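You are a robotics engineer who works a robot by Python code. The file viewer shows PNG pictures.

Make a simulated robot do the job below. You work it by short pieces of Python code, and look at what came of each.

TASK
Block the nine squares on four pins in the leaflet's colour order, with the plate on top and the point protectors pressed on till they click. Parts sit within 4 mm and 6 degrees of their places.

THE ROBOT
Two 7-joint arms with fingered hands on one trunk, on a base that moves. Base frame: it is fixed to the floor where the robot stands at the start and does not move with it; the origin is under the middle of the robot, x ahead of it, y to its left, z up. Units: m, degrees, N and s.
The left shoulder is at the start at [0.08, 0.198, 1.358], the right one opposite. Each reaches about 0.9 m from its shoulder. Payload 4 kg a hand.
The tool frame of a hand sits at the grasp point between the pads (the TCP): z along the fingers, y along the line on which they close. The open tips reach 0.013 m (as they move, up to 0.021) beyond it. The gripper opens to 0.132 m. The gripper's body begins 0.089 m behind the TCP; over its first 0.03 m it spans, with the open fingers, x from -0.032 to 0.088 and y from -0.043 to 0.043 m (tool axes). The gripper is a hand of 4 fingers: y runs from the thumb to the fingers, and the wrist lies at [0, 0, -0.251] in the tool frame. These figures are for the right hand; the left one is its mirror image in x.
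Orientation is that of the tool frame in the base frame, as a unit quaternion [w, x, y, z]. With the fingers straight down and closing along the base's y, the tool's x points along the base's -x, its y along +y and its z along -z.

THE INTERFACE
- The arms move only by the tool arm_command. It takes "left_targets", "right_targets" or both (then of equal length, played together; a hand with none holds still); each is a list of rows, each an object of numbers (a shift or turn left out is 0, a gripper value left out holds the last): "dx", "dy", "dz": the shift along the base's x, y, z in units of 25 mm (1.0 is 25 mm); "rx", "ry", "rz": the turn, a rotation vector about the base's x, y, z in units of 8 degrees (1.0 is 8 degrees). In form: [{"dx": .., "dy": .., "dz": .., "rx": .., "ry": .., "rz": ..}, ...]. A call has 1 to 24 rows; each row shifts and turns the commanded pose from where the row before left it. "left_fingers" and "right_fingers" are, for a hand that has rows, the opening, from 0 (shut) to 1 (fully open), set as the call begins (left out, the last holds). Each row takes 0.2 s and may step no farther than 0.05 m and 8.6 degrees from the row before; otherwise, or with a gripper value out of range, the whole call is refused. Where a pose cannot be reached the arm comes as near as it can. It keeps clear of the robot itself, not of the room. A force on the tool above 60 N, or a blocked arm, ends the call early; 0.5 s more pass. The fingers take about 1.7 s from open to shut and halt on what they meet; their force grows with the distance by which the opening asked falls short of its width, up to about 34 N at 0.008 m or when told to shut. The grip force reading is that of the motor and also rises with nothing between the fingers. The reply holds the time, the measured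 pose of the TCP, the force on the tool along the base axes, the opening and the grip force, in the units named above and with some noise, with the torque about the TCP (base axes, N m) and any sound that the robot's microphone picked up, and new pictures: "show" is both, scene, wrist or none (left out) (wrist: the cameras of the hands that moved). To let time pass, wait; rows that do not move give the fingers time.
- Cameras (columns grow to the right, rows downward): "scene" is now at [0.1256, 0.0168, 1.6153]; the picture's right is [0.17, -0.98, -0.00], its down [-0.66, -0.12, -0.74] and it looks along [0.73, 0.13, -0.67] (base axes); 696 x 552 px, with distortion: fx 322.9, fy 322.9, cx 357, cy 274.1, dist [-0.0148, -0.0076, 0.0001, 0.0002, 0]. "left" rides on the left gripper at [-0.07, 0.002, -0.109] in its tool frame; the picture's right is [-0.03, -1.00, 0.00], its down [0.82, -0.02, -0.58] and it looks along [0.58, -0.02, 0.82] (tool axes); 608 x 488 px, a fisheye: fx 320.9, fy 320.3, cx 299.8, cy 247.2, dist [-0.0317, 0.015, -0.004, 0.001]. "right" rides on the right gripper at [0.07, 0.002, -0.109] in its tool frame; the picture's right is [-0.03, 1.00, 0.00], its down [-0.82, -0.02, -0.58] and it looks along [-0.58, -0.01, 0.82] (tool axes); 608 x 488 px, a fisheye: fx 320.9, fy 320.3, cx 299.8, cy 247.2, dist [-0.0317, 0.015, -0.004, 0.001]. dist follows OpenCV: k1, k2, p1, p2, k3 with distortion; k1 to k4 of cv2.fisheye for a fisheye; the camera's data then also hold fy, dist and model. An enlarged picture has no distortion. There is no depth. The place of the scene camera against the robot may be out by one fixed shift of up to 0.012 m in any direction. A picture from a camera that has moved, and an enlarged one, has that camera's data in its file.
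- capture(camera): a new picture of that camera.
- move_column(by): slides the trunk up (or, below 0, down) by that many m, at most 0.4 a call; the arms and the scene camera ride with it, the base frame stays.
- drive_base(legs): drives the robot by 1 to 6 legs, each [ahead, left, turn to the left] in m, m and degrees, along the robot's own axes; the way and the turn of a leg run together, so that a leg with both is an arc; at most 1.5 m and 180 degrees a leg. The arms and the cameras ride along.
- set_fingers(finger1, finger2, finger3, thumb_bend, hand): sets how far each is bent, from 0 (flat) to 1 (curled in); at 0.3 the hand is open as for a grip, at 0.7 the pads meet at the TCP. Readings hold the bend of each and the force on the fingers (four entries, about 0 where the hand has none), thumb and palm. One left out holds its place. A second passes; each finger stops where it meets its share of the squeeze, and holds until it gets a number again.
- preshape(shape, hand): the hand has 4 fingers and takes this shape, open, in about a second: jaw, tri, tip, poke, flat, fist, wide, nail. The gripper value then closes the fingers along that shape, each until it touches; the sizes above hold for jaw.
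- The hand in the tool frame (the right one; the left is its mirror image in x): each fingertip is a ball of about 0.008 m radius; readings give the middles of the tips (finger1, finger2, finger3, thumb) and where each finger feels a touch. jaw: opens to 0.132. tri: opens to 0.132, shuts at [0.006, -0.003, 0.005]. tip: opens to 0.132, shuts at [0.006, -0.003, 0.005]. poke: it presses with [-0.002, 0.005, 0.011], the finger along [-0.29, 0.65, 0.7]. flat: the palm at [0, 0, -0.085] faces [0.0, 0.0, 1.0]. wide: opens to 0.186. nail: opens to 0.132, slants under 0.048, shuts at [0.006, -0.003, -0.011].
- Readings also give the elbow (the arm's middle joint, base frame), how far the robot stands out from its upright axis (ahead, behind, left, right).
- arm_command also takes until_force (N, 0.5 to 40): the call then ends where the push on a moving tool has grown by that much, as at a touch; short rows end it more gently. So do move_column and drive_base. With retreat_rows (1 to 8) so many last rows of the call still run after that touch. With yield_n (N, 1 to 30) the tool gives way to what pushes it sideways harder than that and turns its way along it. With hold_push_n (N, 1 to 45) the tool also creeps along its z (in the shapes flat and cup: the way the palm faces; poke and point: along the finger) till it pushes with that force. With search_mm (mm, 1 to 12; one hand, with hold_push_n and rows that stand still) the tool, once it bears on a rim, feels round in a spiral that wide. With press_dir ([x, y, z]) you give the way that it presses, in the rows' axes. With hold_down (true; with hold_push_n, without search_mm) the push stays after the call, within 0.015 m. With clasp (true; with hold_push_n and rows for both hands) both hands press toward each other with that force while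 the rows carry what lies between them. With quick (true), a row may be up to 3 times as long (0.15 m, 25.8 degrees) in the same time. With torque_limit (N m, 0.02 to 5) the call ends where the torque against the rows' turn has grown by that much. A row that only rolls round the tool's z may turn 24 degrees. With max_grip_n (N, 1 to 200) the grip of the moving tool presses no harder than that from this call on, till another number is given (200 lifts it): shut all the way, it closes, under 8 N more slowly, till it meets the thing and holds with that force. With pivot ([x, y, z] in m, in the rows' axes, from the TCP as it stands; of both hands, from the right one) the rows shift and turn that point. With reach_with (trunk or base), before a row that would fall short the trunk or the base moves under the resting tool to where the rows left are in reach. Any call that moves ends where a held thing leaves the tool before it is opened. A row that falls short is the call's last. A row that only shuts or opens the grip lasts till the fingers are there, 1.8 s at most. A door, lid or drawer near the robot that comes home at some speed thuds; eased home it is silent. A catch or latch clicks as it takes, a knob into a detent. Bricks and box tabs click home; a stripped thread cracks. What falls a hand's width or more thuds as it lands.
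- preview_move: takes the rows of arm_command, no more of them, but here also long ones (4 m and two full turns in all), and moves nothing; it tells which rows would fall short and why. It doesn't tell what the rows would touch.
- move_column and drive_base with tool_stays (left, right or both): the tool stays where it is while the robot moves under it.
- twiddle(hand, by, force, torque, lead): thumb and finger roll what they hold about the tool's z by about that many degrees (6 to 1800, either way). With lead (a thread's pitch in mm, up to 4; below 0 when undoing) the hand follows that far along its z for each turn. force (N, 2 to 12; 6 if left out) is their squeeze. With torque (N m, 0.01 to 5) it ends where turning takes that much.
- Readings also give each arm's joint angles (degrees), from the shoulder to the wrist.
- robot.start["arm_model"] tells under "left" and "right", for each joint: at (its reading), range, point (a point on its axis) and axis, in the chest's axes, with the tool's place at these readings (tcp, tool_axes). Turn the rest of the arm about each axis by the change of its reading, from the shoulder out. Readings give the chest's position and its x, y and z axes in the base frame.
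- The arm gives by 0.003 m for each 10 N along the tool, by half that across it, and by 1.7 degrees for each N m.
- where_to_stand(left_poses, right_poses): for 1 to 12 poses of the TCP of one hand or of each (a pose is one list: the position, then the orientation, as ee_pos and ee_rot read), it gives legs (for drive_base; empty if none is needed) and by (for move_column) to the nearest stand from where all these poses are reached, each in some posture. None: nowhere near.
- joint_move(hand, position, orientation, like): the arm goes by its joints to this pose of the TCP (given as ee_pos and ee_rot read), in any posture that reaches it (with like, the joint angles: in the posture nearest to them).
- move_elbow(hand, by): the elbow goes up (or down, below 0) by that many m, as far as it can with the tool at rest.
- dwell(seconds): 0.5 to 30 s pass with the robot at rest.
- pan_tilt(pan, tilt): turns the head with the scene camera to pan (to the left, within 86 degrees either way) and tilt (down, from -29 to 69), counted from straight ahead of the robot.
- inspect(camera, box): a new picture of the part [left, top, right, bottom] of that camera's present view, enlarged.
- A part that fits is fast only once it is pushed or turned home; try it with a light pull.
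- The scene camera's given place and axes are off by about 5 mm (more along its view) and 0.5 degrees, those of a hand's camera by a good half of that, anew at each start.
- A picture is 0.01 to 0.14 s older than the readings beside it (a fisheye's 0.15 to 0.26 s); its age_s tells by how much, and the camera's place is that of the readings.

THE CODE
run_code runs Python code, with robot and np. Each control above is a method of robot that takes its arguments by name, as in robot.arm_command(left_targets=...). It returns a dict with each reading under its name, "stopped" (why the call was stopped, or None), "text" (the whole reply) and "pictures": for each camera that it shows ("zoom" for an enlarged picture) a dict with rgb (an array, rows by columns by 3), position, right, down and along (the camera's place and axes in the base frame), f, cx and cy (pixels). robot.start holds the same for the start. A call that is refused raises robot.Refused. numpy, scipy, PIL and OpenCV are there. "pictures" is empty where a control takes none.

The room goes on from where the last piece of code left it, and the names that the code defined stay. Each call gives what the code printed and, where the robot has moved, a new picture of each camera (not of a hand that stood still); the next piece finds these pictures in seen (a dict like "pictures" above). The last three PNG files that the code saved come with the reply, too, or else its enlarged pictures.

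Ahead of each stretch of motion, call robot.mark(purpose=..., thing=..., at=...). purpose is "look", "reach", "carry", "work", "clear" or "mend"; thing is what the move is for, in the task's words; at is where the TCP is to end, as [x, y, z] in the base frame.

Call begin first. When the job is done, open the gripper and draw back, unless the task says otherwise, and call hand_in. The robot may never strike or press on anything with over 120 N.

Request:
begin()

```text
The code runs in /workdir/runs/start0.
clock: 0.0
left_ee_pos: [0.344, 0.1807, 1.0128]
left_ee_rot: [0.0, 0.0, 1.0, -0.001]
left_force: [-0.1, -0.4, -1.0]
left_moment: [0.0, 0.01, -0.02]
left_width: 0.132
left_grip_force: 0.0
left_shape: jaw
left_bend: [0.3, 0.3, 0.3, 0.3]
left_finger forces: [0.0, 0.0, 0.0, 0.1, 0.1, 0.0]
left_fingertips: [[-0.018, 0.0737, 0.0052], [0.0179, 0.074, 0.0046], [0.0183, -0.0745, 0.005], [-0.0181, -0.074, 0.0042]]
left_joint angles: [-3.7, -61.6, 95.1, 83.4, 110.0, 159.4, -156.3]
left_elbow: [0.0555, 0.1999, 1.1561]
right_ee_pos: [0.4421, -0.1233, 1.0121]
right_ee_rot: [-0.001, 0.001, 1.0, -0.001]
right_force: [0.2, 0.0, -0.1]
right_moment: [-0.01, -0.01, -0.02]
right_width: 0.1322
right_grip_force: 0.0
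right_shape: jaw
right_bend: [0.3, 0.3, 0.3, 0.3]
right_finger forces: [0.0, 0.0, 0.0, 0.0, 0.0, 0.0]
right_fingertips: [[0.0177, 0.0736, 0.0049], [-0.0176, 0.0739, 0.0047], [-0.018, -0.0733, 0.0047], [0.0176, -0.0741, 0.0049]]
right_joint angles: [-11.7, -28.1, 86.3, 59.8, 105.8, 163.9, 27.5]
right_elbow: [0.158, -0.1793, 1.1541]
trunk travel left (down, up): [-0.767, 0.073]
robot x, y, heading: [0.0027, -0.0008, 0.0]
stands out: [0.502, 0.275, 0.275, 0.278]
chest position: [0.0011, 0.0001, 1.358]
chest axes: [[1.0, 0.0, -0.0011], [0.0, 1.0, -0.0001], [0.0011, 0.0001, 1.0]]
head pan, tilt: [10.1, 42.0]
at 0 s; pictures: scene, right, left
```

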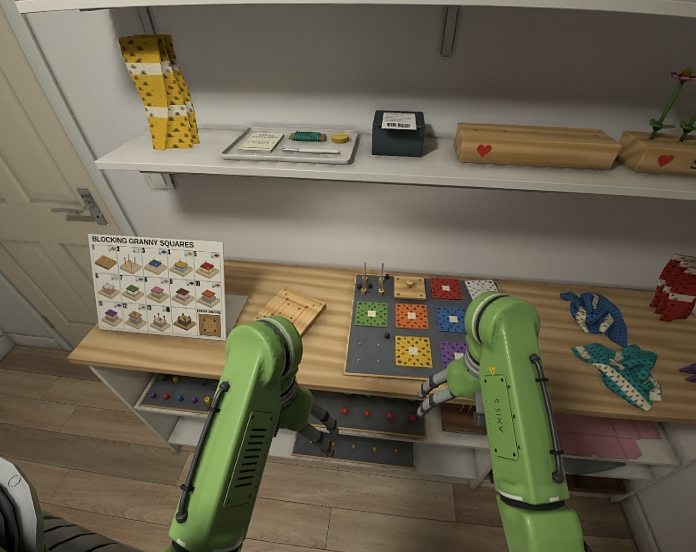

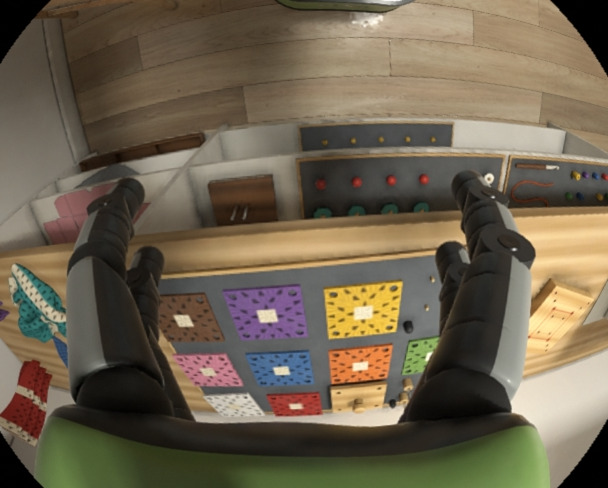

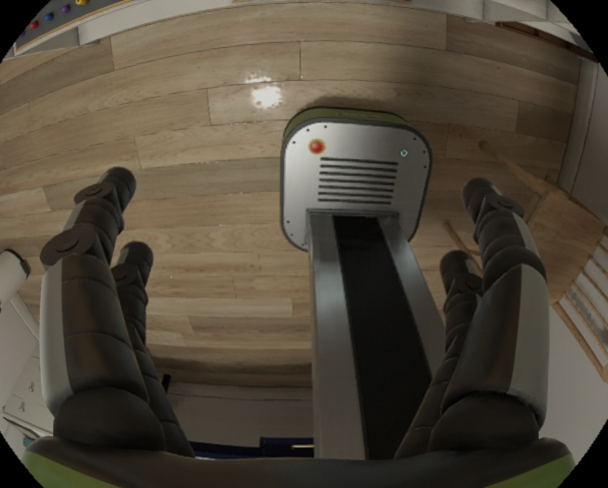

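```python
from PIL import Image
import cv2, json
def save(p,name):
    Image.fromarray(p['rgb'] if isinstance(p,dict) else p).save(name)
r=robot.inspect(camera='scene',box=[80,225,235,345]); save(r['pictures']['zoom'],'leaf.png'); zl=r['pictures']['zoom']
print({k:(v if k!='rgb' else v.shape) for k,v in zl.items()})
r=robot.inspect(camera='scene',box=[335,250,515,390]); save(r['pictures']['zoom'],'mat.png'); zm=r['pictures']['zoom']
r=robot.inspect(camera='scene',box=[240,270,340,345]); save(r['pictures']['zoom'],'board.png'); zb=r['pictures']['zoom']
print(r['text'])
print(robot.start.keys())
print(robot.start['arm_model'])
```

```text
{'position': array([0.1256, 0.0168, 1.6153]), 'right': array([ 1.745e-01, -9.847e-01, -1.000e-04]), 'down': array([-0.6601, -0.117 , -0.742 ]), 'along': array([ 0.7306,  0.1295, -0.6704]), 'f': 1407.4, 'cx': 1229.0, 'cy': 226.0, 'age_s': 0.016, 'rgb': (549, 696, 3)}
6.93 times; it has an f, cx and cy of its own
dict_keys(['stopped', 'text', 'clock', 'left_ee_pos', 'left_ee_rot', 'left_force', 'left_moment', 'left_width', 'left_grip_force', 'left_shape', 'left_bend', 'left_finger forces', 'left_fingertips', 'left_joint angles', 'left_elbow', 'right_ee_pos', 'right_ee_rot', 'right_force', 'right_moment', 'right_width', 'right_grip_force', 'right_shape', 'right_bend', 'right_finger forces', 'right_fingertips', 'right_joint angles', 'right_elbow', 'trunk travel left (down, up)', 'robot x, y, heading', 'stands out', 'chest position', 'chest axes', 'head pan, tilt', 'pictures', 'arm_model'])
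{'left': {'at': [-3.67, -61.57, 95.11, 83.38, 109.98, 159.44, -156.35], 'range': [[-107.0, 107.0], [-66.0, 124.0], [-26.0, 95.0], [2.0, 147.0], [-164.0, 164.0], [-164.0, 164.0], [-172.0, 172.0]], 'point': [[0.0783, 0.1973, 0.1003], [0.0784, 0.1973, 0.0003], [-0.0688, 0.2068, -0.0799], [0.0539, 0.199, -0.1998], [0.157, 0.1923, -0.1876], [0.3415, 0.1805, -0.0934], [0.3417, 0.1804, -0.1634]], 'axis': [[-0.0011, -0.0001, 1.0], [-0.0641, -0.9979, -0.0002], [-0.0641, -0.9979, -0.0002], [-0.0641, -0.9979, -0.0002], [-0.8893, 0.0572, -0.4538], [-0.7944, 0.3473, 0.4983], [-0.0021, 0.0006, 1.0]], 'slides': [False, False, False, False, False, False, False], 'tcp': [0.342, 0.1803, -0.3448], 'tool_axes': [[-1.0, -0.0004, -0.0021], [-0.0004, 1.0, -0.0006], [0.0021, -0.0006, -1.0]]}, 'right': {'at': [-11.71, -28.07, 86.32, 59.84, 105.82, 163.87, 27.54], 'range': [[-107.0, 107.0], [-66.0, 124.0], [-26.0, 95.0], [2.0, 147.0], [-164.0, 164.0], [-164.0, 164.0], [-172.0, 172.0]], 'point': [[0.0783, -0.1977, 0.1003], [0.0784, -0.1977, 0.0002], [0.0012, -0.2137, -0.1481], [0.1597, -0.1809, -0.2056], [0.2606, -0.16, -0.1913], [0.4398, -0.1229, -0.0934], [0.4399, -0.1228, -0.1634]], 'axis': [[0.0011, 0.0001, -1.0], [0.2029, -0.9792, 0.0001], [0.2029, -0.9792, 0.0001], [0.2029, -0.9792, 0.0001], [0.8633, 0.1789, 0.4719], [0.7689, 0.4003, -0.4986], [0.002, 0.0002, -1.0]], 'slides': [False, False, False, False, False, False, False], 'tcp': [0.4403, -0.1228, -0.3448], 'tool_axes': [[-1.0, 0.0002, -0.002], [0.0002, 1.0, 0.0002], [0.002, 0.0002, -1.0]]}}
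at 0 s; pictures: leaf.png, mat.png, board.png
```

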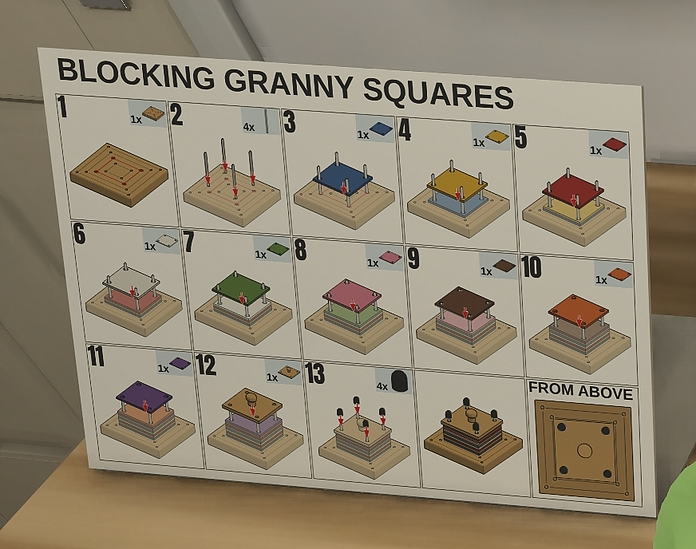

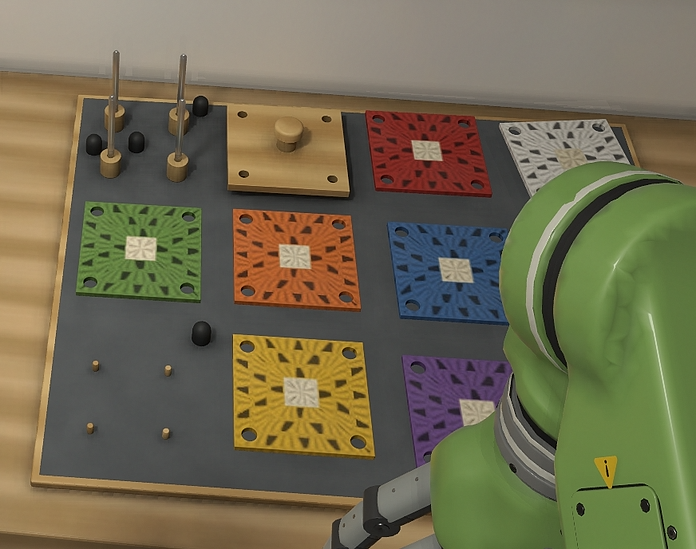

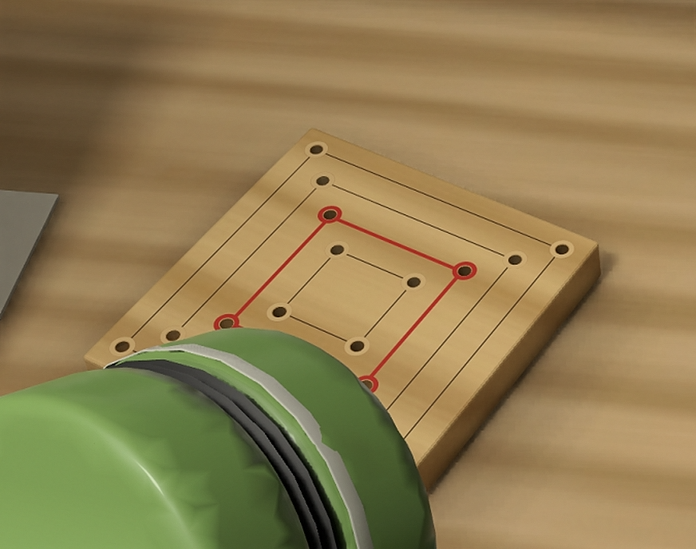

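```python
r=robot.inspect(camera='scene',box=[88,243,165,303]); save(r['pictures']['zoom'],'a.png')
r=robot.inspect(camera='scene',box=[150,245,230,308]); save(r['pictures']['zoom'],'b.png')
r=robot.inspect(camera='scene',box=[140,285,230,345]); save(r['pictures']['zoom'],'c.png')
print({k:(v if k!='rgb' else v.shape) for k,v in robot.start['pictures']['scene'].items()})
print({k:(v if k!='rgb' else v.shape) for k,v in robot.start['pictures']['right'].items()})
```

```text
{'position': array([0.1256, 0.0168, 1.6153]), 'right': array([ 1.745e-01, -9.847e-01, -1.000e-04]), 'down': array([-0.6601, -0.117 , -0.742 ]), 'along': array([ 0.7306,  0.1295, -0.6704]), 'f': 322.9, 'cx': 357.0, 'cy': 274.1, 'fy': 322.9, 'dist': array([-0.0148, -0.0076,  0.0001,  0.0002,  0.    ]), 'model': 'radial', 'age_s': 0.016, 'rgb': (552, 696, 3)}
{'position': array([ 0.3733, -0.1204,  1.1199]), 'right': array([2.540e-02, 9.997e-01, 3.000e-04]), 'down': array([ 0.8171, -0.0209,  0.5761]), 'along': array([ 0.5759, -0.0143, -0.8174]), 'f': 320.9, 'cx': 299.8, 'cy': 247.2, 'fy': 320.3, 'dist': array([-0.0317,  0.015 , -0.004 ,  0.001 ]), 'model': 'fisheye', 'age_s': 0.257, 'rgb': (488, 608, 3)}
at 0 s; pictures: a.png, b.png, c.png
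```

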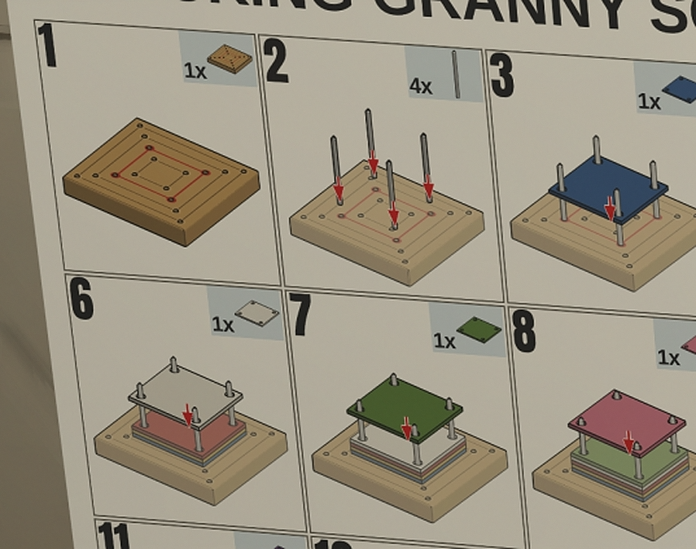

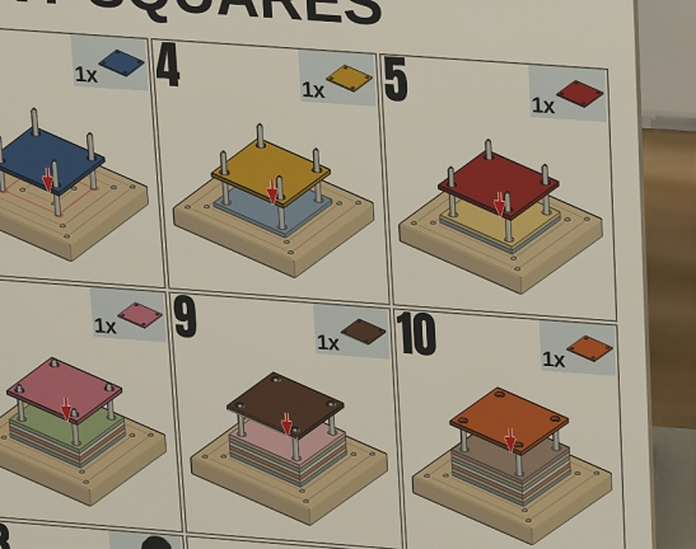

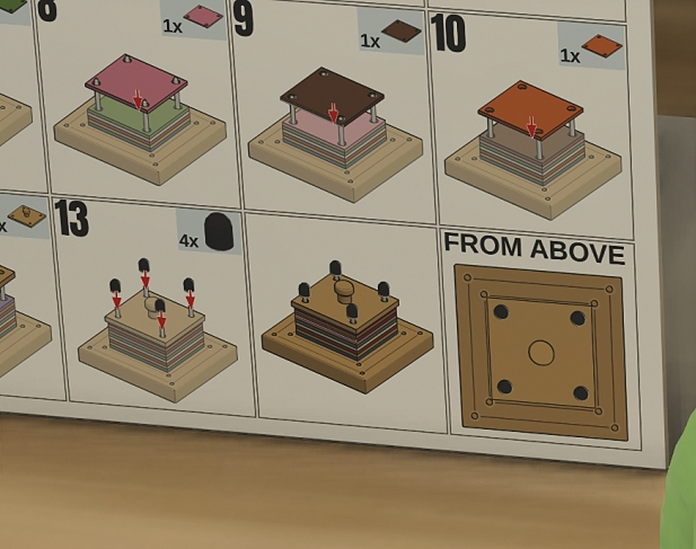

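```python
def ray(p,u,v):
    if 'model' in p and p.get('dist') is not None:
        K=np.array([[p['f'],0,p['cx']],[0,p.get('fy',p['f']),p['cy']],[0,0,1.]])
        pt=np.array([[[u,v]]],float)
        if p['model']=='fisheye':
            x,y=cv2.fisheye.undistortPoints(pt,K,np.array(p['dist'],float))[0,0]
        else:
            x,y=cv2.undistortPoints(pt,K,np.array(p['dist'],float))[0,0]
    else:
        x=(u-p['cx'])/p['f']; y=(v-p['cy'])/p.get('fy',p['f'])
    d=x*np.array(p['right'])+y*np.array(p['down'])+np.array(p['along'])
    return np.array(p['position'],float), d/np.linalg.norm(d)
def proj(p,X):
    X=np.atleast_2d(np.array(X,float))-np.array(p['position'])
    c=np.stack([X@np.array(p['right']),X@np.array(p['down']),X@np.array(p['along'])],1)
    if 'model' in p and p.get('dist') is not None:
        K=np.array([[p['f'],0,p['cx']],[0,p.get('fy',p['f']),p['cy']],[0,0,1.]])
        if p['model']=='fisheye':
            uv,_=cv2.fisheye.projectPoints(c.reshape(-1,1,3),np.zeros(3),np.zeros(3),K,np.array(p['dist'],float))
        else:
            uv,_=cv2.projectPoints(c.reshape(-1,1,3),np.zeros(3),np.zeros(3),K,np.array(p['dist'],float))
        return uv.reshape(-1,2)
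    return np.stack([p['cx']+p['f']*c[:,0]/c[:,2],p['cy']+p.get('fy',p['f'])*c[:,1]/c[:,2]],1)
def onz(p,u,v,z):
    o,d=ray(p,u,v); return o+d*(z-o[2])/d[2]
def tri(obs):
    A=np.zeros((3,3));b=np.zeros(3);R=[]
    for p,u,v in obs:
        o,d=ray(p,u,v); M=np.eye(3)-np.outer(d,d); A+=M;b+=M@o;R.append((o,M))
    X=np.linalg.solve(A,b)
    return X,[float(np.linalg.norm(M@(X-o))) for o,M in R]
np.set_printoptions(precision=4,suppress=True,linewidth=160)
def zoom(cam,box,name=None):
    r=robot.inspect(camera=cam,box=[int(round(b)) for b in box]); p=r['pictures']['zoom']
    if name: save(p,name)
    return p
z1=zoom('scene',[345,255,435,326],'a.png')
z2=zoom('right',[320,320,450,424],'b.png')
z3=zoom('right',[300,255,450,375],'c.png')
print({k:(v if k!='rgb' else v.shape) for k,v in z2.items()})
```

```text
{'position': array([ 0.3733, -0.1204,  1.1199]), 'right': array([0.0254, 0.9997, 0.0003]), 'down': array([ 0.8171, -0.0209,  0.5761]), 'along': array([ 0.5759, -0.0143, -0.8174]), 'f': 1173.2, 'cx': -75.7, 'cy': -235.3, 'age_s': 0.257, 'rgb': (608, 608, 3)}
at 0 s; pictures: a.png, b.png, c.png
```

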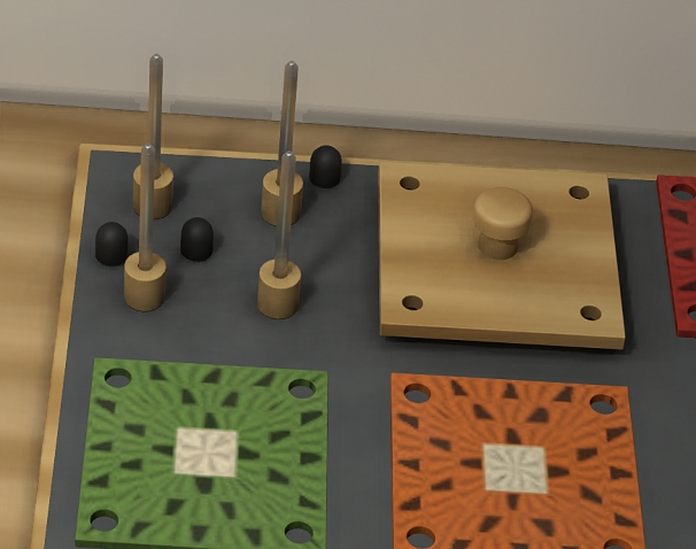

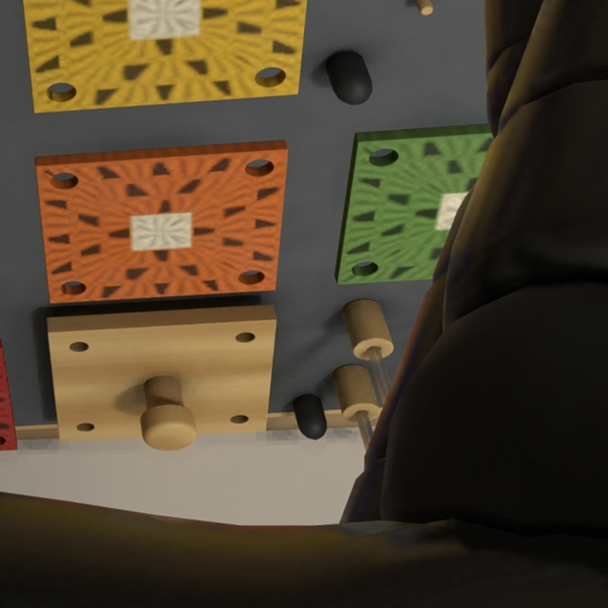

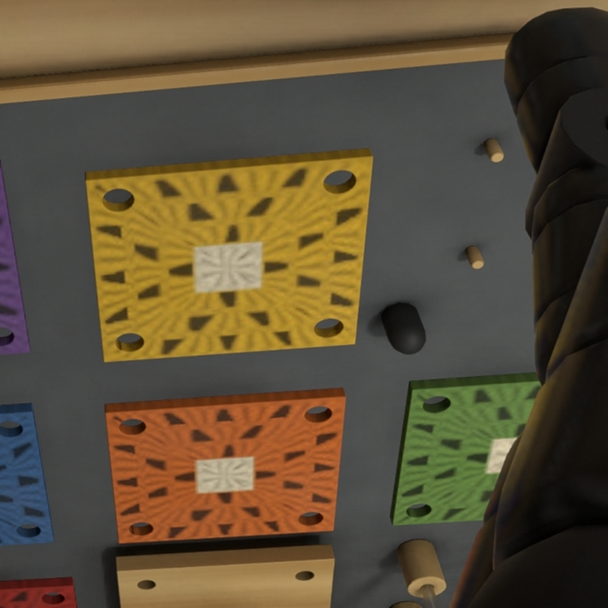

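```python
def T(n,*obs):
    X,e=tri(obs); print(n,X,np.round(e,4)); return X
T('or FL',(z1,417,393),(z2,251,277));T('or FR',(z1,603,404),(z2,74,288));T('or NL',(zm,247,290),(z2,259,167));T('or NR',(zm,346,297),(z2,64,180))
T('pl FL',(z1,409,183),(z2,239,419));T('pl FR',(z1,579,192),(z2,85,427));T('pl NL',(z1,412,302),(z2,245,337));T('pl NR',(z1,591,313),(z2,79,346))
T('ye FL',(zm,247,345),(z3,329,327));T('ye FR',(zm,349,353),(z3,130,342));T('ye NL',(zm,248,434),(z3,340,181));T('ye NR',(zm,358,442),(z3,118,199))
T('peg',(zm,168,367),(z3,476,262));T('peg',(zm,166,431),(z3,497,156))
T('knob',(z1,503,205),(z2,169,433))
T('holder',(z1,280,273),(z2,374,350))
z4=zoom('right',[500,260,608,370],'a.png')
z5=zoom('right',[140,275,330,425],'b.png')
z6=zoom('scene',[345,320,415,380],'c.png')
```

```text
or FL [0.8465 0.0071 0.8357] [0.001 0.001]
or FR [ 0.8533 -0.0691  0.836 ] [0.0018 0.0018]
or NL [0.7703 0.0001 0.8356] [0.0009 0.0009]
or NR [ 0.7752 -0.0768  0.8372] [0.0017 0.0017]
pl FL [0.9831 0.0211 0.8292] [0.0008 0.0008]
pl FR [ 0.9909 -0.056   0.8286] [0.0015 0.0015]
pl NL [0.9055 0.0136 0.8298] [0.001 0.001]
pl NR [ 0.9122 -0.0633  0.8296] [0.0018 0.0018]
ye FL [ 0.7148 -0.0039  0.8375] [0.0012 0.0012]
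ye FR [ 0.7193 -0.0801  0.8394] [0.0015 0.0015]
ye NL [ 0.6364 -0.0114  0.8396] [0.0001 0.0001]
ye NR [ 0.6394 -0.0877  0.8443] [0.0012 0.0012]
peg [0.6955 0.0531 0.8229] [0.0003 0.0003]
peg [0.638  0.0471 0.826 ] [0.0004 0.0004]
knob [ 0.9527 -0.0209  0.85  ] [0.0015 0.0015]
holder [0.9085 0.0722 0.8349] [0.0006 0.0006]
at 0 s; pictures: a.png, b.png, c.png
```

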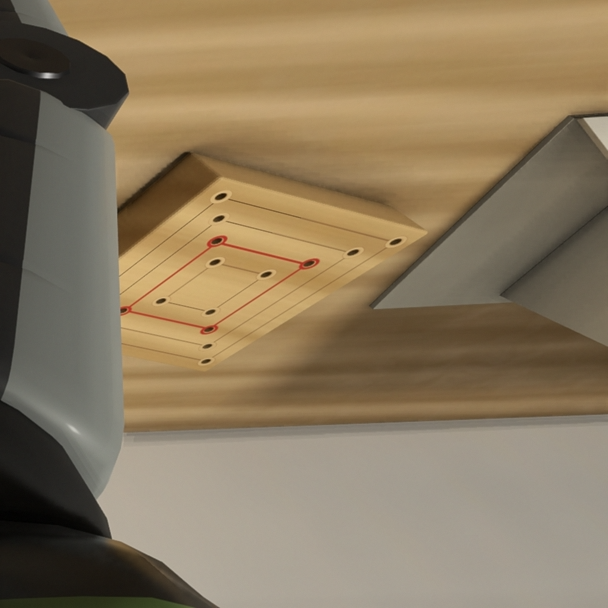

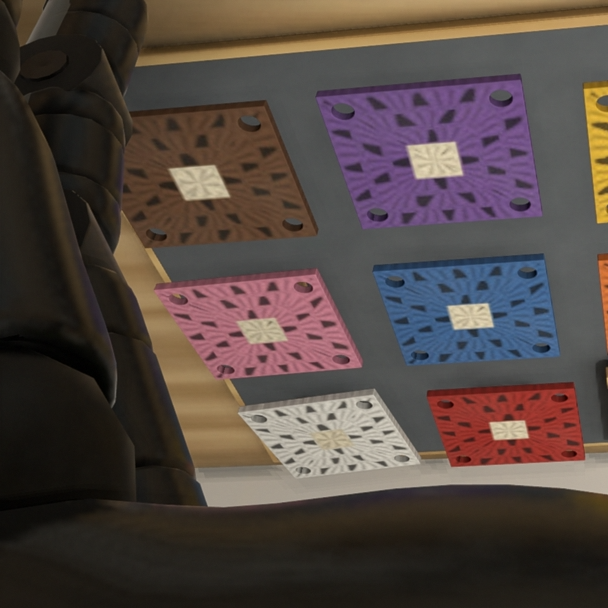

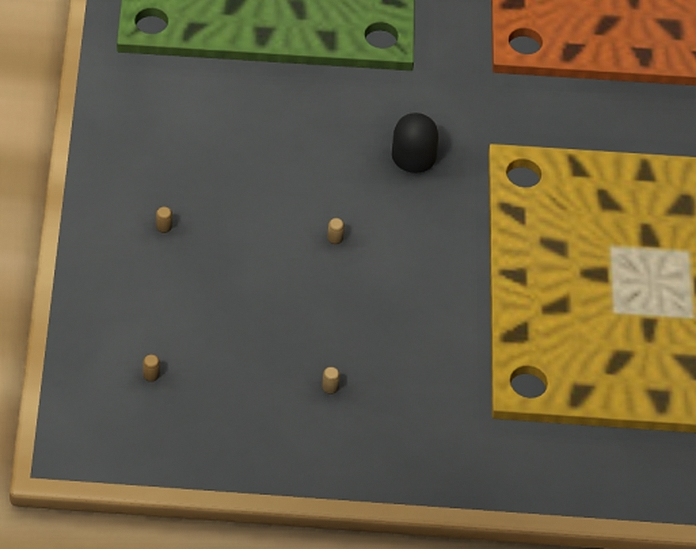

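```python
S0=robot.start['pictures']['scene'];R0=robot.start['pictures']['right'];L0=robot.start['pictures']['left']
T('red far',(zb,330,215),(z4,208,329));T('red right',(zb,465,271),(z4,124,310));T('red left',(zb,227,323),(z4,310,263));T('red near',(zb,367,384),(z4,218,241))
T('out far',(zb,317,149),(z4,206,362));T('out left',(zb,122,346),(z4,396,241))
T('pu NL',(zm,417,367),(z5,501,98));T('bl FL',(zm,403,231),(z5,542,348));T('bl NL',(zm,411,307),(z5,528,273));T('red FL',(zm,378,119),(z5,570,454));T('red NL',(zm,386,179),(z5,563,396));T('red NR',(zm,479,185),(z5,445,403));T('wh FL',(zm,514,129),(z5,402,461));T('wh NL',(zm,535,188),(z5,364,405))
for z in (0.80,0.81):
    print(z,'wall',onz(z1,0,103,z),onz(z1,696,147,z))
    print('edge',onz(S0,70,357,z),onz(S0,330,388,z),onz(S0,690,417,z))
    print('mat corner',onz(zm,31,480,z),onz(zm,79,96,z),onz(zm,625,125,z))
for z in (0.15,0.2,0.25,0.3): print('base',z,onz(L0,360,110,z),onz(L0,360,123,z),onz(L0,283,160,z),onz(L0,432,160,z), onz(R0,345,9,z))
a=zoom('scene',[80,90,260,230],'a.png'); b=zoom('scene',[330,90,520,290],'b.png'); c=zoom('right',[150,0,560,260],'c.png')
```

```text
red far [0.8193 0.3758 0.831 ] [0.0015 0.0015]
red right [0.7933 0.3008 0.8327] [0.0007 0.0007]
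red left [0.7451 0.3994 0.8318] [0.0014 0.0014]
red near [0.7208 0.3244 0.8328] [0.001 0.001]
out far [0.8602 0.3964 0.8322] [0.0016 0.0016]
out left [0.725  0.442  0.8308] [0.0018 0.0018]
pu NL [ 0.8753 -0.1615  0.6089] [0.0186 0.0186]
bl FL [ 0.8554 -0.1213  0.8353] [0.0029 0.0029]
bl NL [ 0.7727 -0.1271  0.8393] [0.0015 0.0015]
red FL [ 0.9932 -0.1017  0.8338] [0.0019 0.0019]
red NL [ 0.9168 -0.1079  0.833 ] [0.0029 0.0029]
red NR [ 0.9256 -0.1875  0.8316] [0.0031 0.0031]
wh FL [ 1.004  -0.224   0.8319] [0.0022 0.0022]
wh NL [ 0.9396 -0.2417  0.8237] [0.0005 0.0005]
0.8 wall [1.0386 0.2256 0.8   ] [ 1.0658 -0.1152  0.8   ]
edge [0.5024 0.952  0.8   ] [0.5475 0.166  0.8   ] [ 0.6217 -0.7695  0.8   ]
mat corner [0.5964 0.1401 0.8   ] [1.0143 0.18   0.8   ] [ 1.0646 -0.341   0.8   ]
0.81 wall [1.0274 0.2231 0.81  ] [ 1.0543 -0.1136  0.81  ]
edge [0.4978 0.9406 0.81  ] [0.5424 0.1642 0.81  ] [ 0.6156 -0.7599  0.81  ]
mat corner [0.5906 0.1386 0.81  ] [1.0034 0.178  0.81  ] [ 1.053  -0.3367  0.81  ]
base 0.15 [ 0.2404 -0.0036  0.15  ] [ 0.1983 -0.0072  0.15  ] [0.0643 0.228  0.15  ] [ 0.0963 -0.2695  0.15  ] [0.2349 0.0113 0.15  ]
base 0.2 [0.2493 0.006  0.2   ] [0.2094 0.0026 0.2   ] [0.0822 0.2257 0.2   ] [ 0.1126 -0.2462  0.2   ] [0.2421 0.0045 0.2   ]
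base 0.25 [0.2582 0.0157 0.25  ] [0.2204 0.0125 0.25  ] [0.1002 0.2234 0.25  ] [ 0.1289 -0.2228  0.25  ] [ 0.2492 -0.0023  0.25  ]
base 0.3 [0.2671 0.0253 0.3   ] [0.2315 0.0223 0.3   ] [0.1182 0.2211 0.3   ] [ 0.1452 -0.1995  0.3   ] [ 0.2563 -0.0091  0.3   ]
at 0 s; pictures: a.png, b.png, c.png
```

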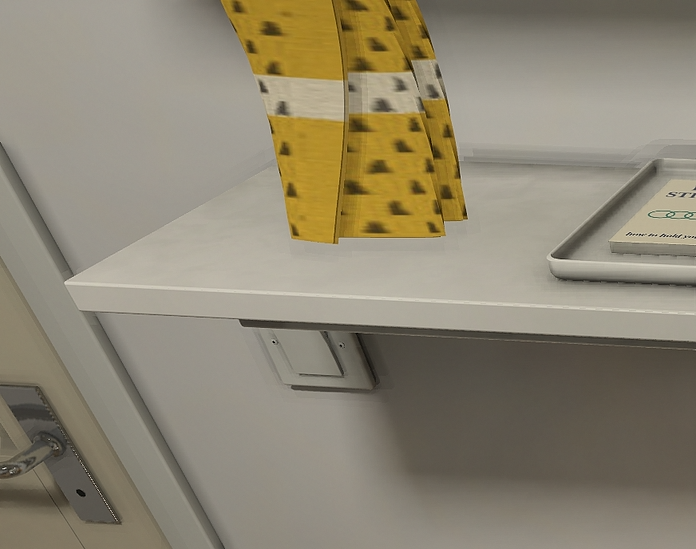

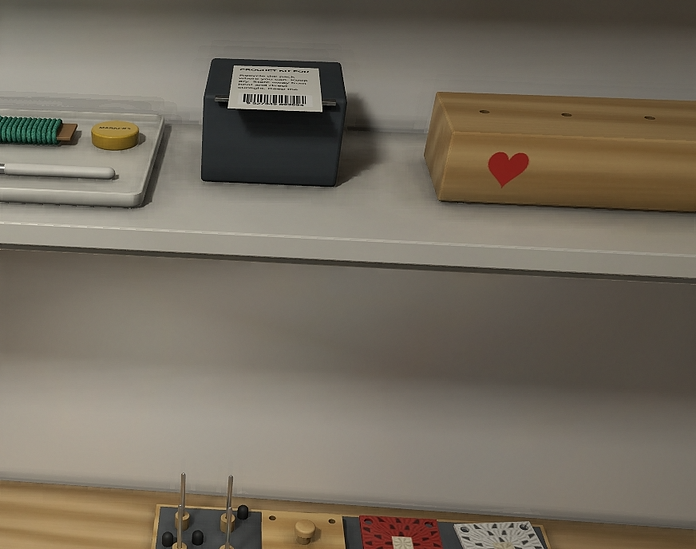

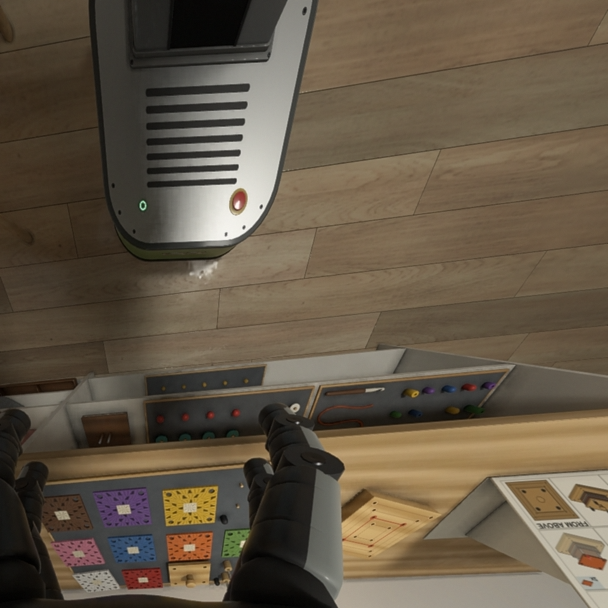

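```python
w0=onz(z1,0,103,0.803);w1=onz(z1,696,147,0.803)
t=(w0-w1);t/=np.linalg.norm(t);n=np.array([t[1],-t[0],0]);print(n,np.degrees(np.arctan2(n[1],n[0])), w0@n)
def onplane(p,u,v,n,dd):
    o,d=ray(p,u,v);return o+d*(dd-o@n)/(d@n)
for q in [(b,380,130),(b,185,120),(a,520,163),(a,278,160)]:
    print(onplane(*q,n,w0@n))
zs=onplane(b,380,130,n,w0@n)[2]
for q in [(b,0,222),(b,696,254),(a,67,283),(a,696,314)]:
    X=onz(*q,zs);print(X,X@n)
dd=X@n
for q in [(b,0,243),(b,696,277),(a,77,309),(b,0,250),(b,696,285)]:
    print(onplane(*q,n,dd))
print('upper shelf', [onplane(S0,u,v,n,dd) for u,v in [(20,13),(350,6),(690,12)]])
print('floor line', onz(c,380,346,0.0),onz(c,85,375,0.0), onz(c,380,346,0.0)@n)
print('edge n',onz(S0,330,388,.803)@n, onz(c,330,428,.803)@n)
```

```text
[0.9968 0.0795 0.    ] 4.562346955923289 1.049873078067349
[ 1.0565 -0.0416  1.3049]
[1.0409 0.1542 1.3083]
[1.0059 0.5932 1.3073]
[0.9901 0.7909 1.3035]
[0.7837 0.268  1.3049] 0.8024904265724713
[ 0.8222 -0.2803  1.3049] 0.7973397230239322
[0.7506 0.7665 1.3049] 0.8092296814081271
[0.7766 0.3547 1.3049] 0.8023948954020982
[0.7834 0.2703 1.2865]
[ 0.8281 -0.29    1.2833]
[0.7441 0.7622 1.2909]
[0.7833 0.271  1.2802]
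[ 0.8283 -0.2927  1.2765]
upper shelf [array([0.7445, 0.7581, 1.5972]), array([0.7932, 0.1468, 1.5918]), array([ 0.8358, -0.3866,  1.6002])]
floor line [0.5363 0.9567 0.    ] [ 0.6285 -0.4271  0.    ] 0.6107440850945755
edge n 0.5574075846850203 0.549213254311521
at 0 s; pictures: none, as the robot has not moved
```

```python
from scipy.spatial.transform import Rotation as Rot
from scipy.optimize import least_squares, minimize
s1=zoom('scene',[380,400,520,510],'a.png'); r1=zoom('right',[180,105,340,215],'b.png')
AM=robot.start['arm_model']
def fk(hand,q,allp=False):
    m=AM[hand];R=np.eye(3);p=np.zeros(3);pts=[]
    for i in range(7):
        ax=np.array(m['axis'][i]);pt=np.array(m['point'][i])
        Ri=Rot.from_rotvec(ax/np.linalg.norm(ax)*np.radians(q[i]-m['at'][i])).as_matrix()
        pts.append(R@pt+p)
        p=R@(pt-Ri@pt)+p;R=R@Ri
    P=R@np.array(m['tcp'])+p;RR=R@np.array(m['tool_axes']).T
    return (P,RR,np.array(pts)) if allp else (P,RR)
def Rz(a): return Rot.from_euler('z',a,degrees=True).as_matrix()
RD=np.diag([-1.,1,-1])
def ik(hand,P,R,stand,q0=None):
    x,y,h,zc=stand
    Pc=Rz(-h)@(np.array(P)-[x,y,zc]);Rc=Rz(-h)@R
    m=AM[hand];lo,hi=np.array(m['range']).T
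    q0=np.clip(m['at'] if q0 is None else q0,lo+1,hi-1)
    def f(q):
        p,r=fk(hand,q);return np.r_[(p-Pc)*1000,Rot.from_matrix(r@Rc.T).as_rotvec()*300,(q-(lo+hi)/2)/(hi-lo)*0.05]
    s=least_squares(f,q0,bounds=(lo,hi))
    return s.x,np.linalg.norm(s.fun[:6])
tt=np.array([-n[1],n[0],0])
def NT(a,b,z=0): return a*n+b*tt+[0,0,z]
targets={'white':((0.97,-0.27,0.83),5),'red':((0.958,-0.147,0.83),5),'brown':((0.70,-0.31,0.83),5),'yellow':((0.677,-0.046,0.83),5),'yellowup':((0.677,-0.046,0.92),5),'pinFL':((0.97,0.135,0.88),5),'pinFLup':((0.97,0.135,0.93),5),'capfar':((0.985,0.055,0.825),5),'holefar':((0.819,0.376,0.88),30),'holeleft':((0.745,0.399,0.93),30),'board':((0.77,0.35,0.835),-18),'capnear':((0.735,0.03,0.825),5)}
for h,nn,ts,zc in [(15,0.28,-0.09,1.22),(15,0.28,-0.09,1.25),(10,0.29,-0.09,1.23)]:
    hh=h+4.56
    sh=Rz(hh)@np.array([0.078,-0.198,0]);B=NT(nn,ts-sh@tt)
    st=(B[0],B[1],hh,zc);print('stand',np.round(st,3),(B+sh)@n)
    for k,(P,yaw) in targets.items():
        q,e=ik('right',P,Rz(yaw)@RD,st);print('  ',k,np.round(q),round(e,2))
def quat(R):
    x,y,z,w=Rot.from_matrix(R).as_quat();return [w,x,y,z]
print(robot.where_to_stand(right_poses=[list(P)+quat(Rz(y)@RD) for P,y in targets.values()])['text'])
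```

```text
stand [ 0.273  0.103 19.56   1.22 ] 0.4065813780740625
   white [ 40.  48.  15.  38. 136. 125.  20.] 0.0
   red [ 29.  33.  24.  52. 126. 140.  22.] 0.0
   brown [ 61. -17.  63.  72. 106. 164. -31.] 0.0
   yellow [ 17. -48.  72.  93. 106. 164.  13.] 0.0
   yellowup [ 17. -64.  95.  91. 106. 164.  13.] 27.8
   pinFL [  1.  46.  19.  44. 126. 140.  50.] 0.0
   pinFLup [  1.  49.  21.  45. 116. 153.  40.] 0.0
   capfar [  8.  43.  17.  43. 134. 129.  50.] 0.0
   holefar [-27.  48.  18.  42. 127. 138.  54.] 0.0
   holeleft [-34.  40.  31.  47. 106. 164.  40.] 0.0
   board [-29.  31.  24.  57. 122. 145.  99.] 0.0
   capnear [  4. -30.  68.  80. 106. 164.  26.] 0.0
stand [ 0.273  0.103 19.56   1.25 ] 0.4065813780740625
   white [ 40.  48.  12.  35. 140. 118.  24.] 0.0
   red [ 29.  33.  22.  50. 132. 132.  27.] 0.0
   brown [ 61. -11.  46.  82. 106. 164. -31.] 0.0
   yellow [ 17. -39.  56. 101. 106. 164.  13.] 0.0
   yellowup [ 17. -62.  95.  85. 106. 164.  13.] 7.05
   pinFL [  1.  45.  17.  42. 131. 133.  55.] 0.0
   pinFLup [  1.  47.  20.  44. 122. 145.  46.] 0.0
   capfar [  8.  43.  15.  40. 138. 121.  54.] 0.0
   holefar [-27.  47.  16.  41. 132. 131.  59.] 0.0
   holeleft [-34.  40.  24.  52. 113. 157.  46.] 0.0
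   board [-29.  30.  22.  55. 129. 137. 105.] 0.0
   capnear [  4. -23.  51.  90. 106. 164.  26.] 0.0
stand [ 0.282  0.114 14.56   1.23 ] 0.4011899113526078
   white [ 35.  50.  13.  35. 139. 121.  23.] 0.0
   red [ 24.  34.  22.  50. 129. 135.  25.] 0.0
   brown [ 55. -14.  57.  75. 106. 164. -30.] 0.0
   yellow [ 12. -44.  67.  95. 106. 164.  13.] 0.0
   yellowup [ 12. -62.  95.  88. 106. 164.  13.] 21.44
   pinFL [ -4.  48.  17.  42. 129. 136.  53.] 0.0
   pinFLup [ -4.  50.  19.  43. 120. 148.  44.] 0.0
   capfar [  4.  45.  15.  40. 136. 125.  52.] 0.0
   holefar [-32.  49.  16.  41. 130. 134.  57.] 0.0
   holeleft [-39.  42.  25.  51. 108. 162.  41.] 0.0
   board [-34.  32.  23.  55. 125. 141. 102.] 0.0
   capnear [ -0. -26.  62.  82. 106. 164.  26.] 0.0
legs: [[0.225, 0.0, 0.0], [0.0, 0.0, 60.0]]
by: -0.1
at 0 s; pictures: scene, a.png, b.png
```

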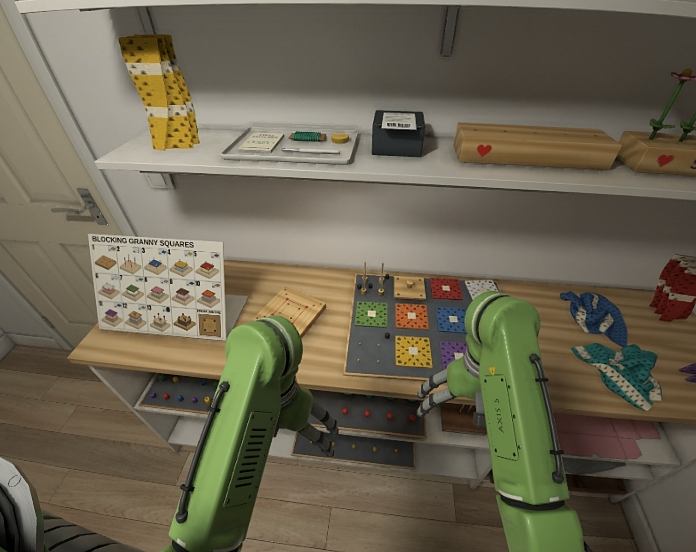

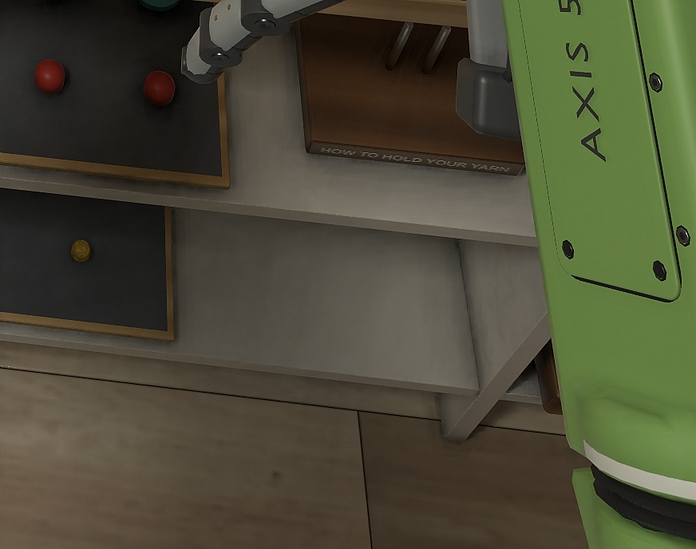

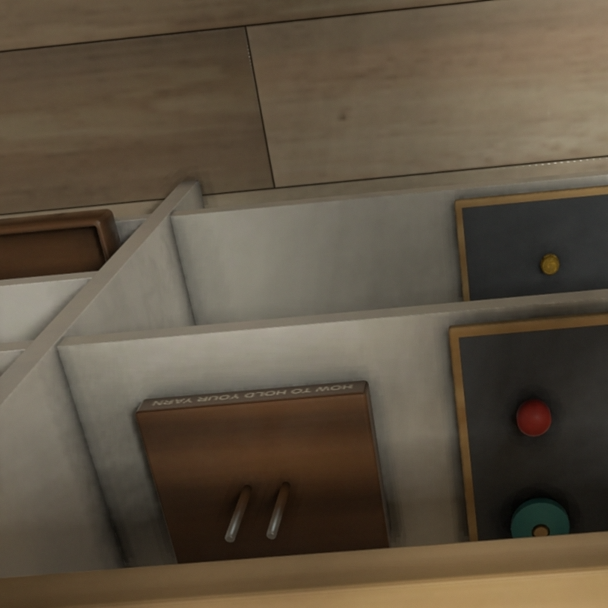

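```python
X=T('foot',(s1,458,441),(r1,186,181));print(X@n, onz(s1,458,441,0)@n, onz(r1,186,181,0)@n)
X=T('tray',(s1,229,187),(r1,450,328));print(X@n)
X=T('tray2',(s1,174,340),(r1,456,201));print(X@n)
X=T('shelf',(s1,478,390),(r1,172,215));print(X@n)
targets['yellowup']=((0.677,-0.046,0.90),5)
for h,nn,ts,zc in [(15,0.26,-0.09,1.25),(15,0.27,-0.10,1.26),(20,0.25,-0.10,1.25),(25,0.24,-0.10,1.25)]:
    hh=h+4.56
    sh=Rz(hh)@np.array([0.078,-0.198,0]);B=NT(nn,ts-sh@tt)
    st=(B[0],B[1],hh,zc);print('stand',np.round(st,3),(B+sh)@n)
    for k,(P,yaw) in targets.items():
        q,e=ik('right',P,Rz(yaw)@RD,st);print('  ',k,np.round(q),round(e,2))
```

```text
foot [ 0.6262 -0.416  -0.0593] [0.006 0.006]
0.5910930784394175 0.573420482330371 0.5808898032034222
tray [ 0.5881 -0.1339  0.4989] [0.004 0.004]
0.5756332483622384
tray2 [ 0.5947 -0.1339  0.169 ] [0.0061 0.0061]
0.5821942089086383
shelf [ 0.6257 -0.3997  0.0805] [0.0059 0.0059]
0.5919039379237033
stand [ 0.253  0.101 19.56   1.25 ] 0.38658137807406256
   white [ 40.  59.   4.  27. 145. 109.  30.] 0.0
   red [ 28.  39.  18.  44. 135. 126.  32.] 0.0
   brown [ 59.  -7.  43.  81. 106. 163. -28.] 0.0
   yellow [ 17. -35.  57.  97. 106. 164.  13.] 0.0
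   yellowup [ 17. -53.  91.  80. 106. 164.  13.] 0.0
   pinFL [  1.  53.  12.  35. 136. 125.  60.] 0.0
   pinFLup [  1.  54.  15.  38. 129. 136.  52.] 0.0
   capfar [  9.  52.   9.  32. 143. 114.  58.] 0.0
   holefar [-26.  53.  12.  35. 136. 125.  62.] 0.0
   holeleft [-33.  44.  22.  48. 118. 150.  50.] 0.0
   board [-28.  34.  20.  50. 131. 133. 107.] 0.0
   capnear [  5. -17.  48.  87. 106. 164.  25.] 0.0
stand [ 0.263  0.092 19.56   1.26 ] 0.39658137807406246
   white [ 39.  51.   9.  32. 143. 113.  28.] 0.0
   red [ 28.  35.  20.  47. 135. 127.  32.] 0.0
   brown [ 59.  -9.  42.  84. 108. 161. -26.] 0.0
   yellow [ 15. -34.  50. 102. 106. 164.  15.] 0.0
   yellowup [ 15. -53.  87.  85. 106. 164.  15.] 0.0
   pinFL [ -0.  50.  14.  37. 136. 126.  60.] 0.0
   pinFLup [ -0.  51.  16.  40. 128. 137.  53.] 0.0
   capfar [  8.  48.  11.  35. 142. 115.  59.] 0.0
   holefar [-27.  53.  12.  35. 137. 123.  64.] 0.0
   holeleft [-34.  43.  21.  48. 120. 147.  54.] 0.0
   board [-29.  34.  20.  50. 133. 130. 110.] 0.0
   capnear [  3. -17.  43.  92. 106. 164.  27.] 0.0
stand [ 0.244  0.079 24.56   1.25 ] 0.3910094840764477
   white [ 44.  53.   9.  31. 143. 113.  28.] 0.0
   red [ 33.  37.  20.  46. 134. 128.  31.] 0.0
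   brown [ 63.  -9.  45.  82. 106. 164. -28.] 0.0
   yellow [ 20. -36.  56.  98. 106. 164.  15.] 0.0
   yellowup [ 20. -54.  91.  81. 106. 164.  15.] 0.0
   pinFL [  5.  52.  13.  36. 136. 126.  60.] 0.0
   pinFLup [  5.  54.  15.  38. 128. 137.  53.] 0.0
   capfar [ 13.  50.  10.  33. 142. 115.  59.] 0.0
   holefar [-22.  55.  11.  34. 137. 123.  64.] 0.0
   holeleft [-29.  45.  21.  47. 119. 148.  53.] 0.0
   board [-24.  35.  20.  49. 132. 132. 108.] 0.0
   capnear [  8. -18.  49.  87. 106. 164.  27.] 0.0
stand [ 0.236  0.065 29.56   1.25 ] 0.39436442276115685
   white [ 49.  52.  10.  32. 142. 115.  27.] 0.0
   red [ 38.  36.  20.  47. 134. 129.  31.] 0.0
   brown [ 69. -10.  46.  82. 106. 164. -28.] 0.0
   yellow [ 25. -37.  56.  98. 106. 164.  15.] 0.0
   yellowup [ 25. -55.  91.  82. 106. 164.  15.] 0.0
   pinFL [ 10.  51.  14.  37. 135. 127.  59.] 0.0
   pinFLup [ 10.  52.  16.  40. 127. 139.  52.] 0.0
   capfar [ 18.  49.  11.  35. 141. 117.  58.] 0.0
   holefar [-17.  53.  12.  35. 136. 125.  63.] 0.0
   holeleft [-24.  44.  21.  48. 119. 149.  52.] 0.0
   board [-19.  34.  20.  50. 132. 132. 108.] 0.0
   capnear [ 13. -19.  49.  88. 106. 164.  27.] 0.0
at 0 s; pictures: none, as the robot has not moved
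```

```python
lb=zoom('left',[265,95,450,265],'a.png'); rb=zoom('right',[230,0,460,60],'b.png')
X=T('redbtn',(L0,317,146),(c,239,201));X2=T('greenbtn',(L0,404,153),(c,143,205))
zt=X2[2]
for uv in [(283,180),(284,150),(292,133),(305,125),(330,122),(360,122),(400,126),(420,138),(430,160),(428,190)]:
    print(uv,onz(L0,*uv,zt))
```

```text
redbtn [0.1483 0.1295 0.2658] [0.0018 0.0018]
greenbtn [ 0.1478 -0.1215  0.2692] [0.0001 0.0001]
(283, 180) [0.0452 0.2223 0.2692]
(284, 150) [0.1371 0.22   0.2692]
(292, 133) [0.187  0.1987 0.2692]
(305, 125) [0.2108 0.1644 0.2692]
(330, 122) [0.2221 0.0978 0.2692]
(360, 122) [0.2275 0.0165 0.2692]
(400, 126) [ 0.227  -0.0979  0.2692]
(420, 138) [ 0.1985 -0.1632  0.2692]
(430, 160) [ 0.1345 -0.2073  0.2692]
(428, 190) [ 0.0358 -0.2214  0.2692]
at 0 s; pictures: a.png, b.png
```

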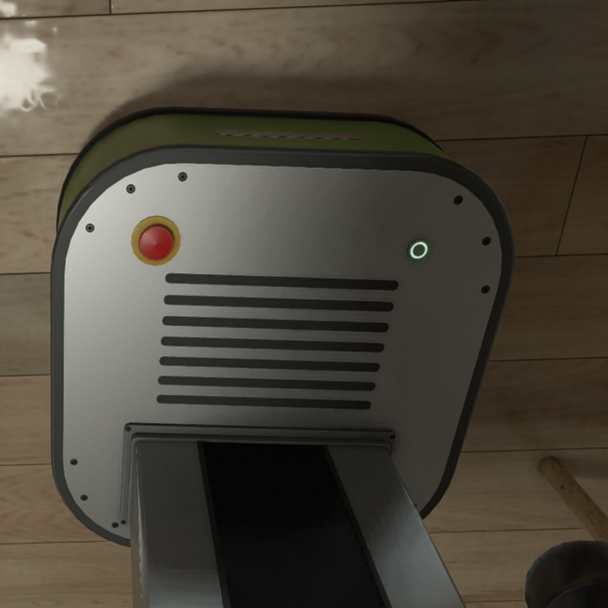

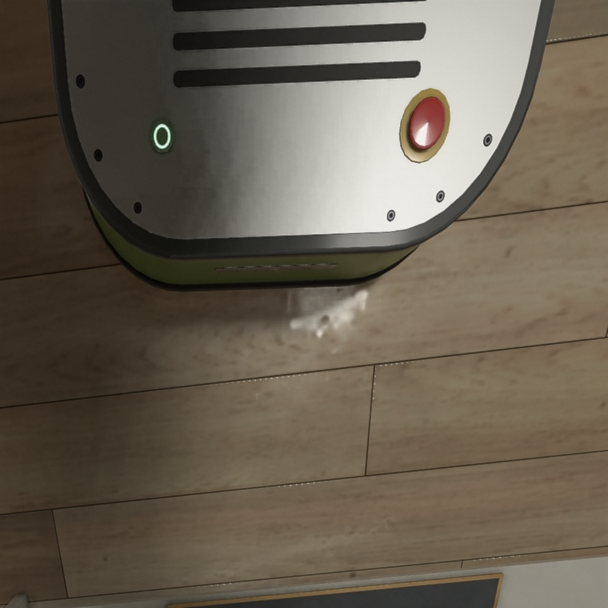

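```python
import pickle
def zoom_at(cam,X,full,half=58,name=None):
    u,v=proj(full,X)[0]
    hh=half*552/696 if cam=='scene' else half
    return zoom(cam,[u-half,v-hh,u+half,v+hh],name)
def mosaic(cam,full,pts,half=58):
    return {k:zoom_at(cam,X,full,half) for k,X in pts.items()}
SPOTS={'board':(0.77,0.35,0.83),'pins':(0.93,0.07,0.85),'near':(0.72,0.03,0.83),'mid':(0.80,-0.12,0.835),'far':(0.96,-0.2,0.835),'nr':(0.72,-0.25,0.835)}
V={}
V['s0']=mosaic('scene',S0,SPOTS); V['r0']=mosaic('right',R0,SPOTS,55)
save(V['s0']['pins'],'a.png');save(V['r0']['board'],'b.png');save(V['r0']['nr'],'c.png')
hh=34.56
sh=Rz(hh)@np.array([0.078,-0.198,0]);B=NT(0.236,-0.095-sh@tt)
st=(B[0],B[1],hh,1.25);print('stand',np.round(st,3),(B+sh)@n)
for k,(P,yaw) in targets.items():
    q,e=ik('right',P,Rz(yaw)@RD,st);print('  ',k,np.round(q),round(e,2))
th=np.radians(hh);M=np.array([[np.sin(th),-(1-np.cos(th))],[1-np.cos(th),np.sin(th)]])/th
leg=np.linalg.solve(M,B[:2]-[0.0027,-0.0008]);print(leg)
```

```text
stand [ 0.232  0.056 34.56   1.25 ] 0.4025445549808667
   white [ 55.  49.  12.  34. 141. 117.  25.] 0.0
   red [ 43.  33.  21.  49. 132. 131.  29.] 0.0
   brown [ 75. -11.  46.  82. 106. 164. -30.] 0.0
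   yellow [ 31. -38.  56. 100. 106. 164.  14.] 0.0
   yellowup [ 31. -57.  91.  84. 106. 164.  14.] 0.0
   pinFL [ 15.  47.  16.  40. 132. 131.  57.] 0.0
   pinFLup [ 15.  49.  18.  43. 124. 143.  48.] 0.0
   capfar [ 23.  45.  14.  38. 139. 120.  56.] 0.0
   holefar [-12.  49.  15.  38. 134. 129.  61.] 0.0
   holeleft [-19.  42.  23.  50. 115. 154.  49.] 0.0
   board [-14.  32.  21.  53. 130. 135. 107.] 0.0
   capnear [ 19. -21.  50.  89. 106. 164.  26.] 0.0
[ 0.2397 -0.014 ]
at 0 s; pictures: a.png, b.png, c.png
```

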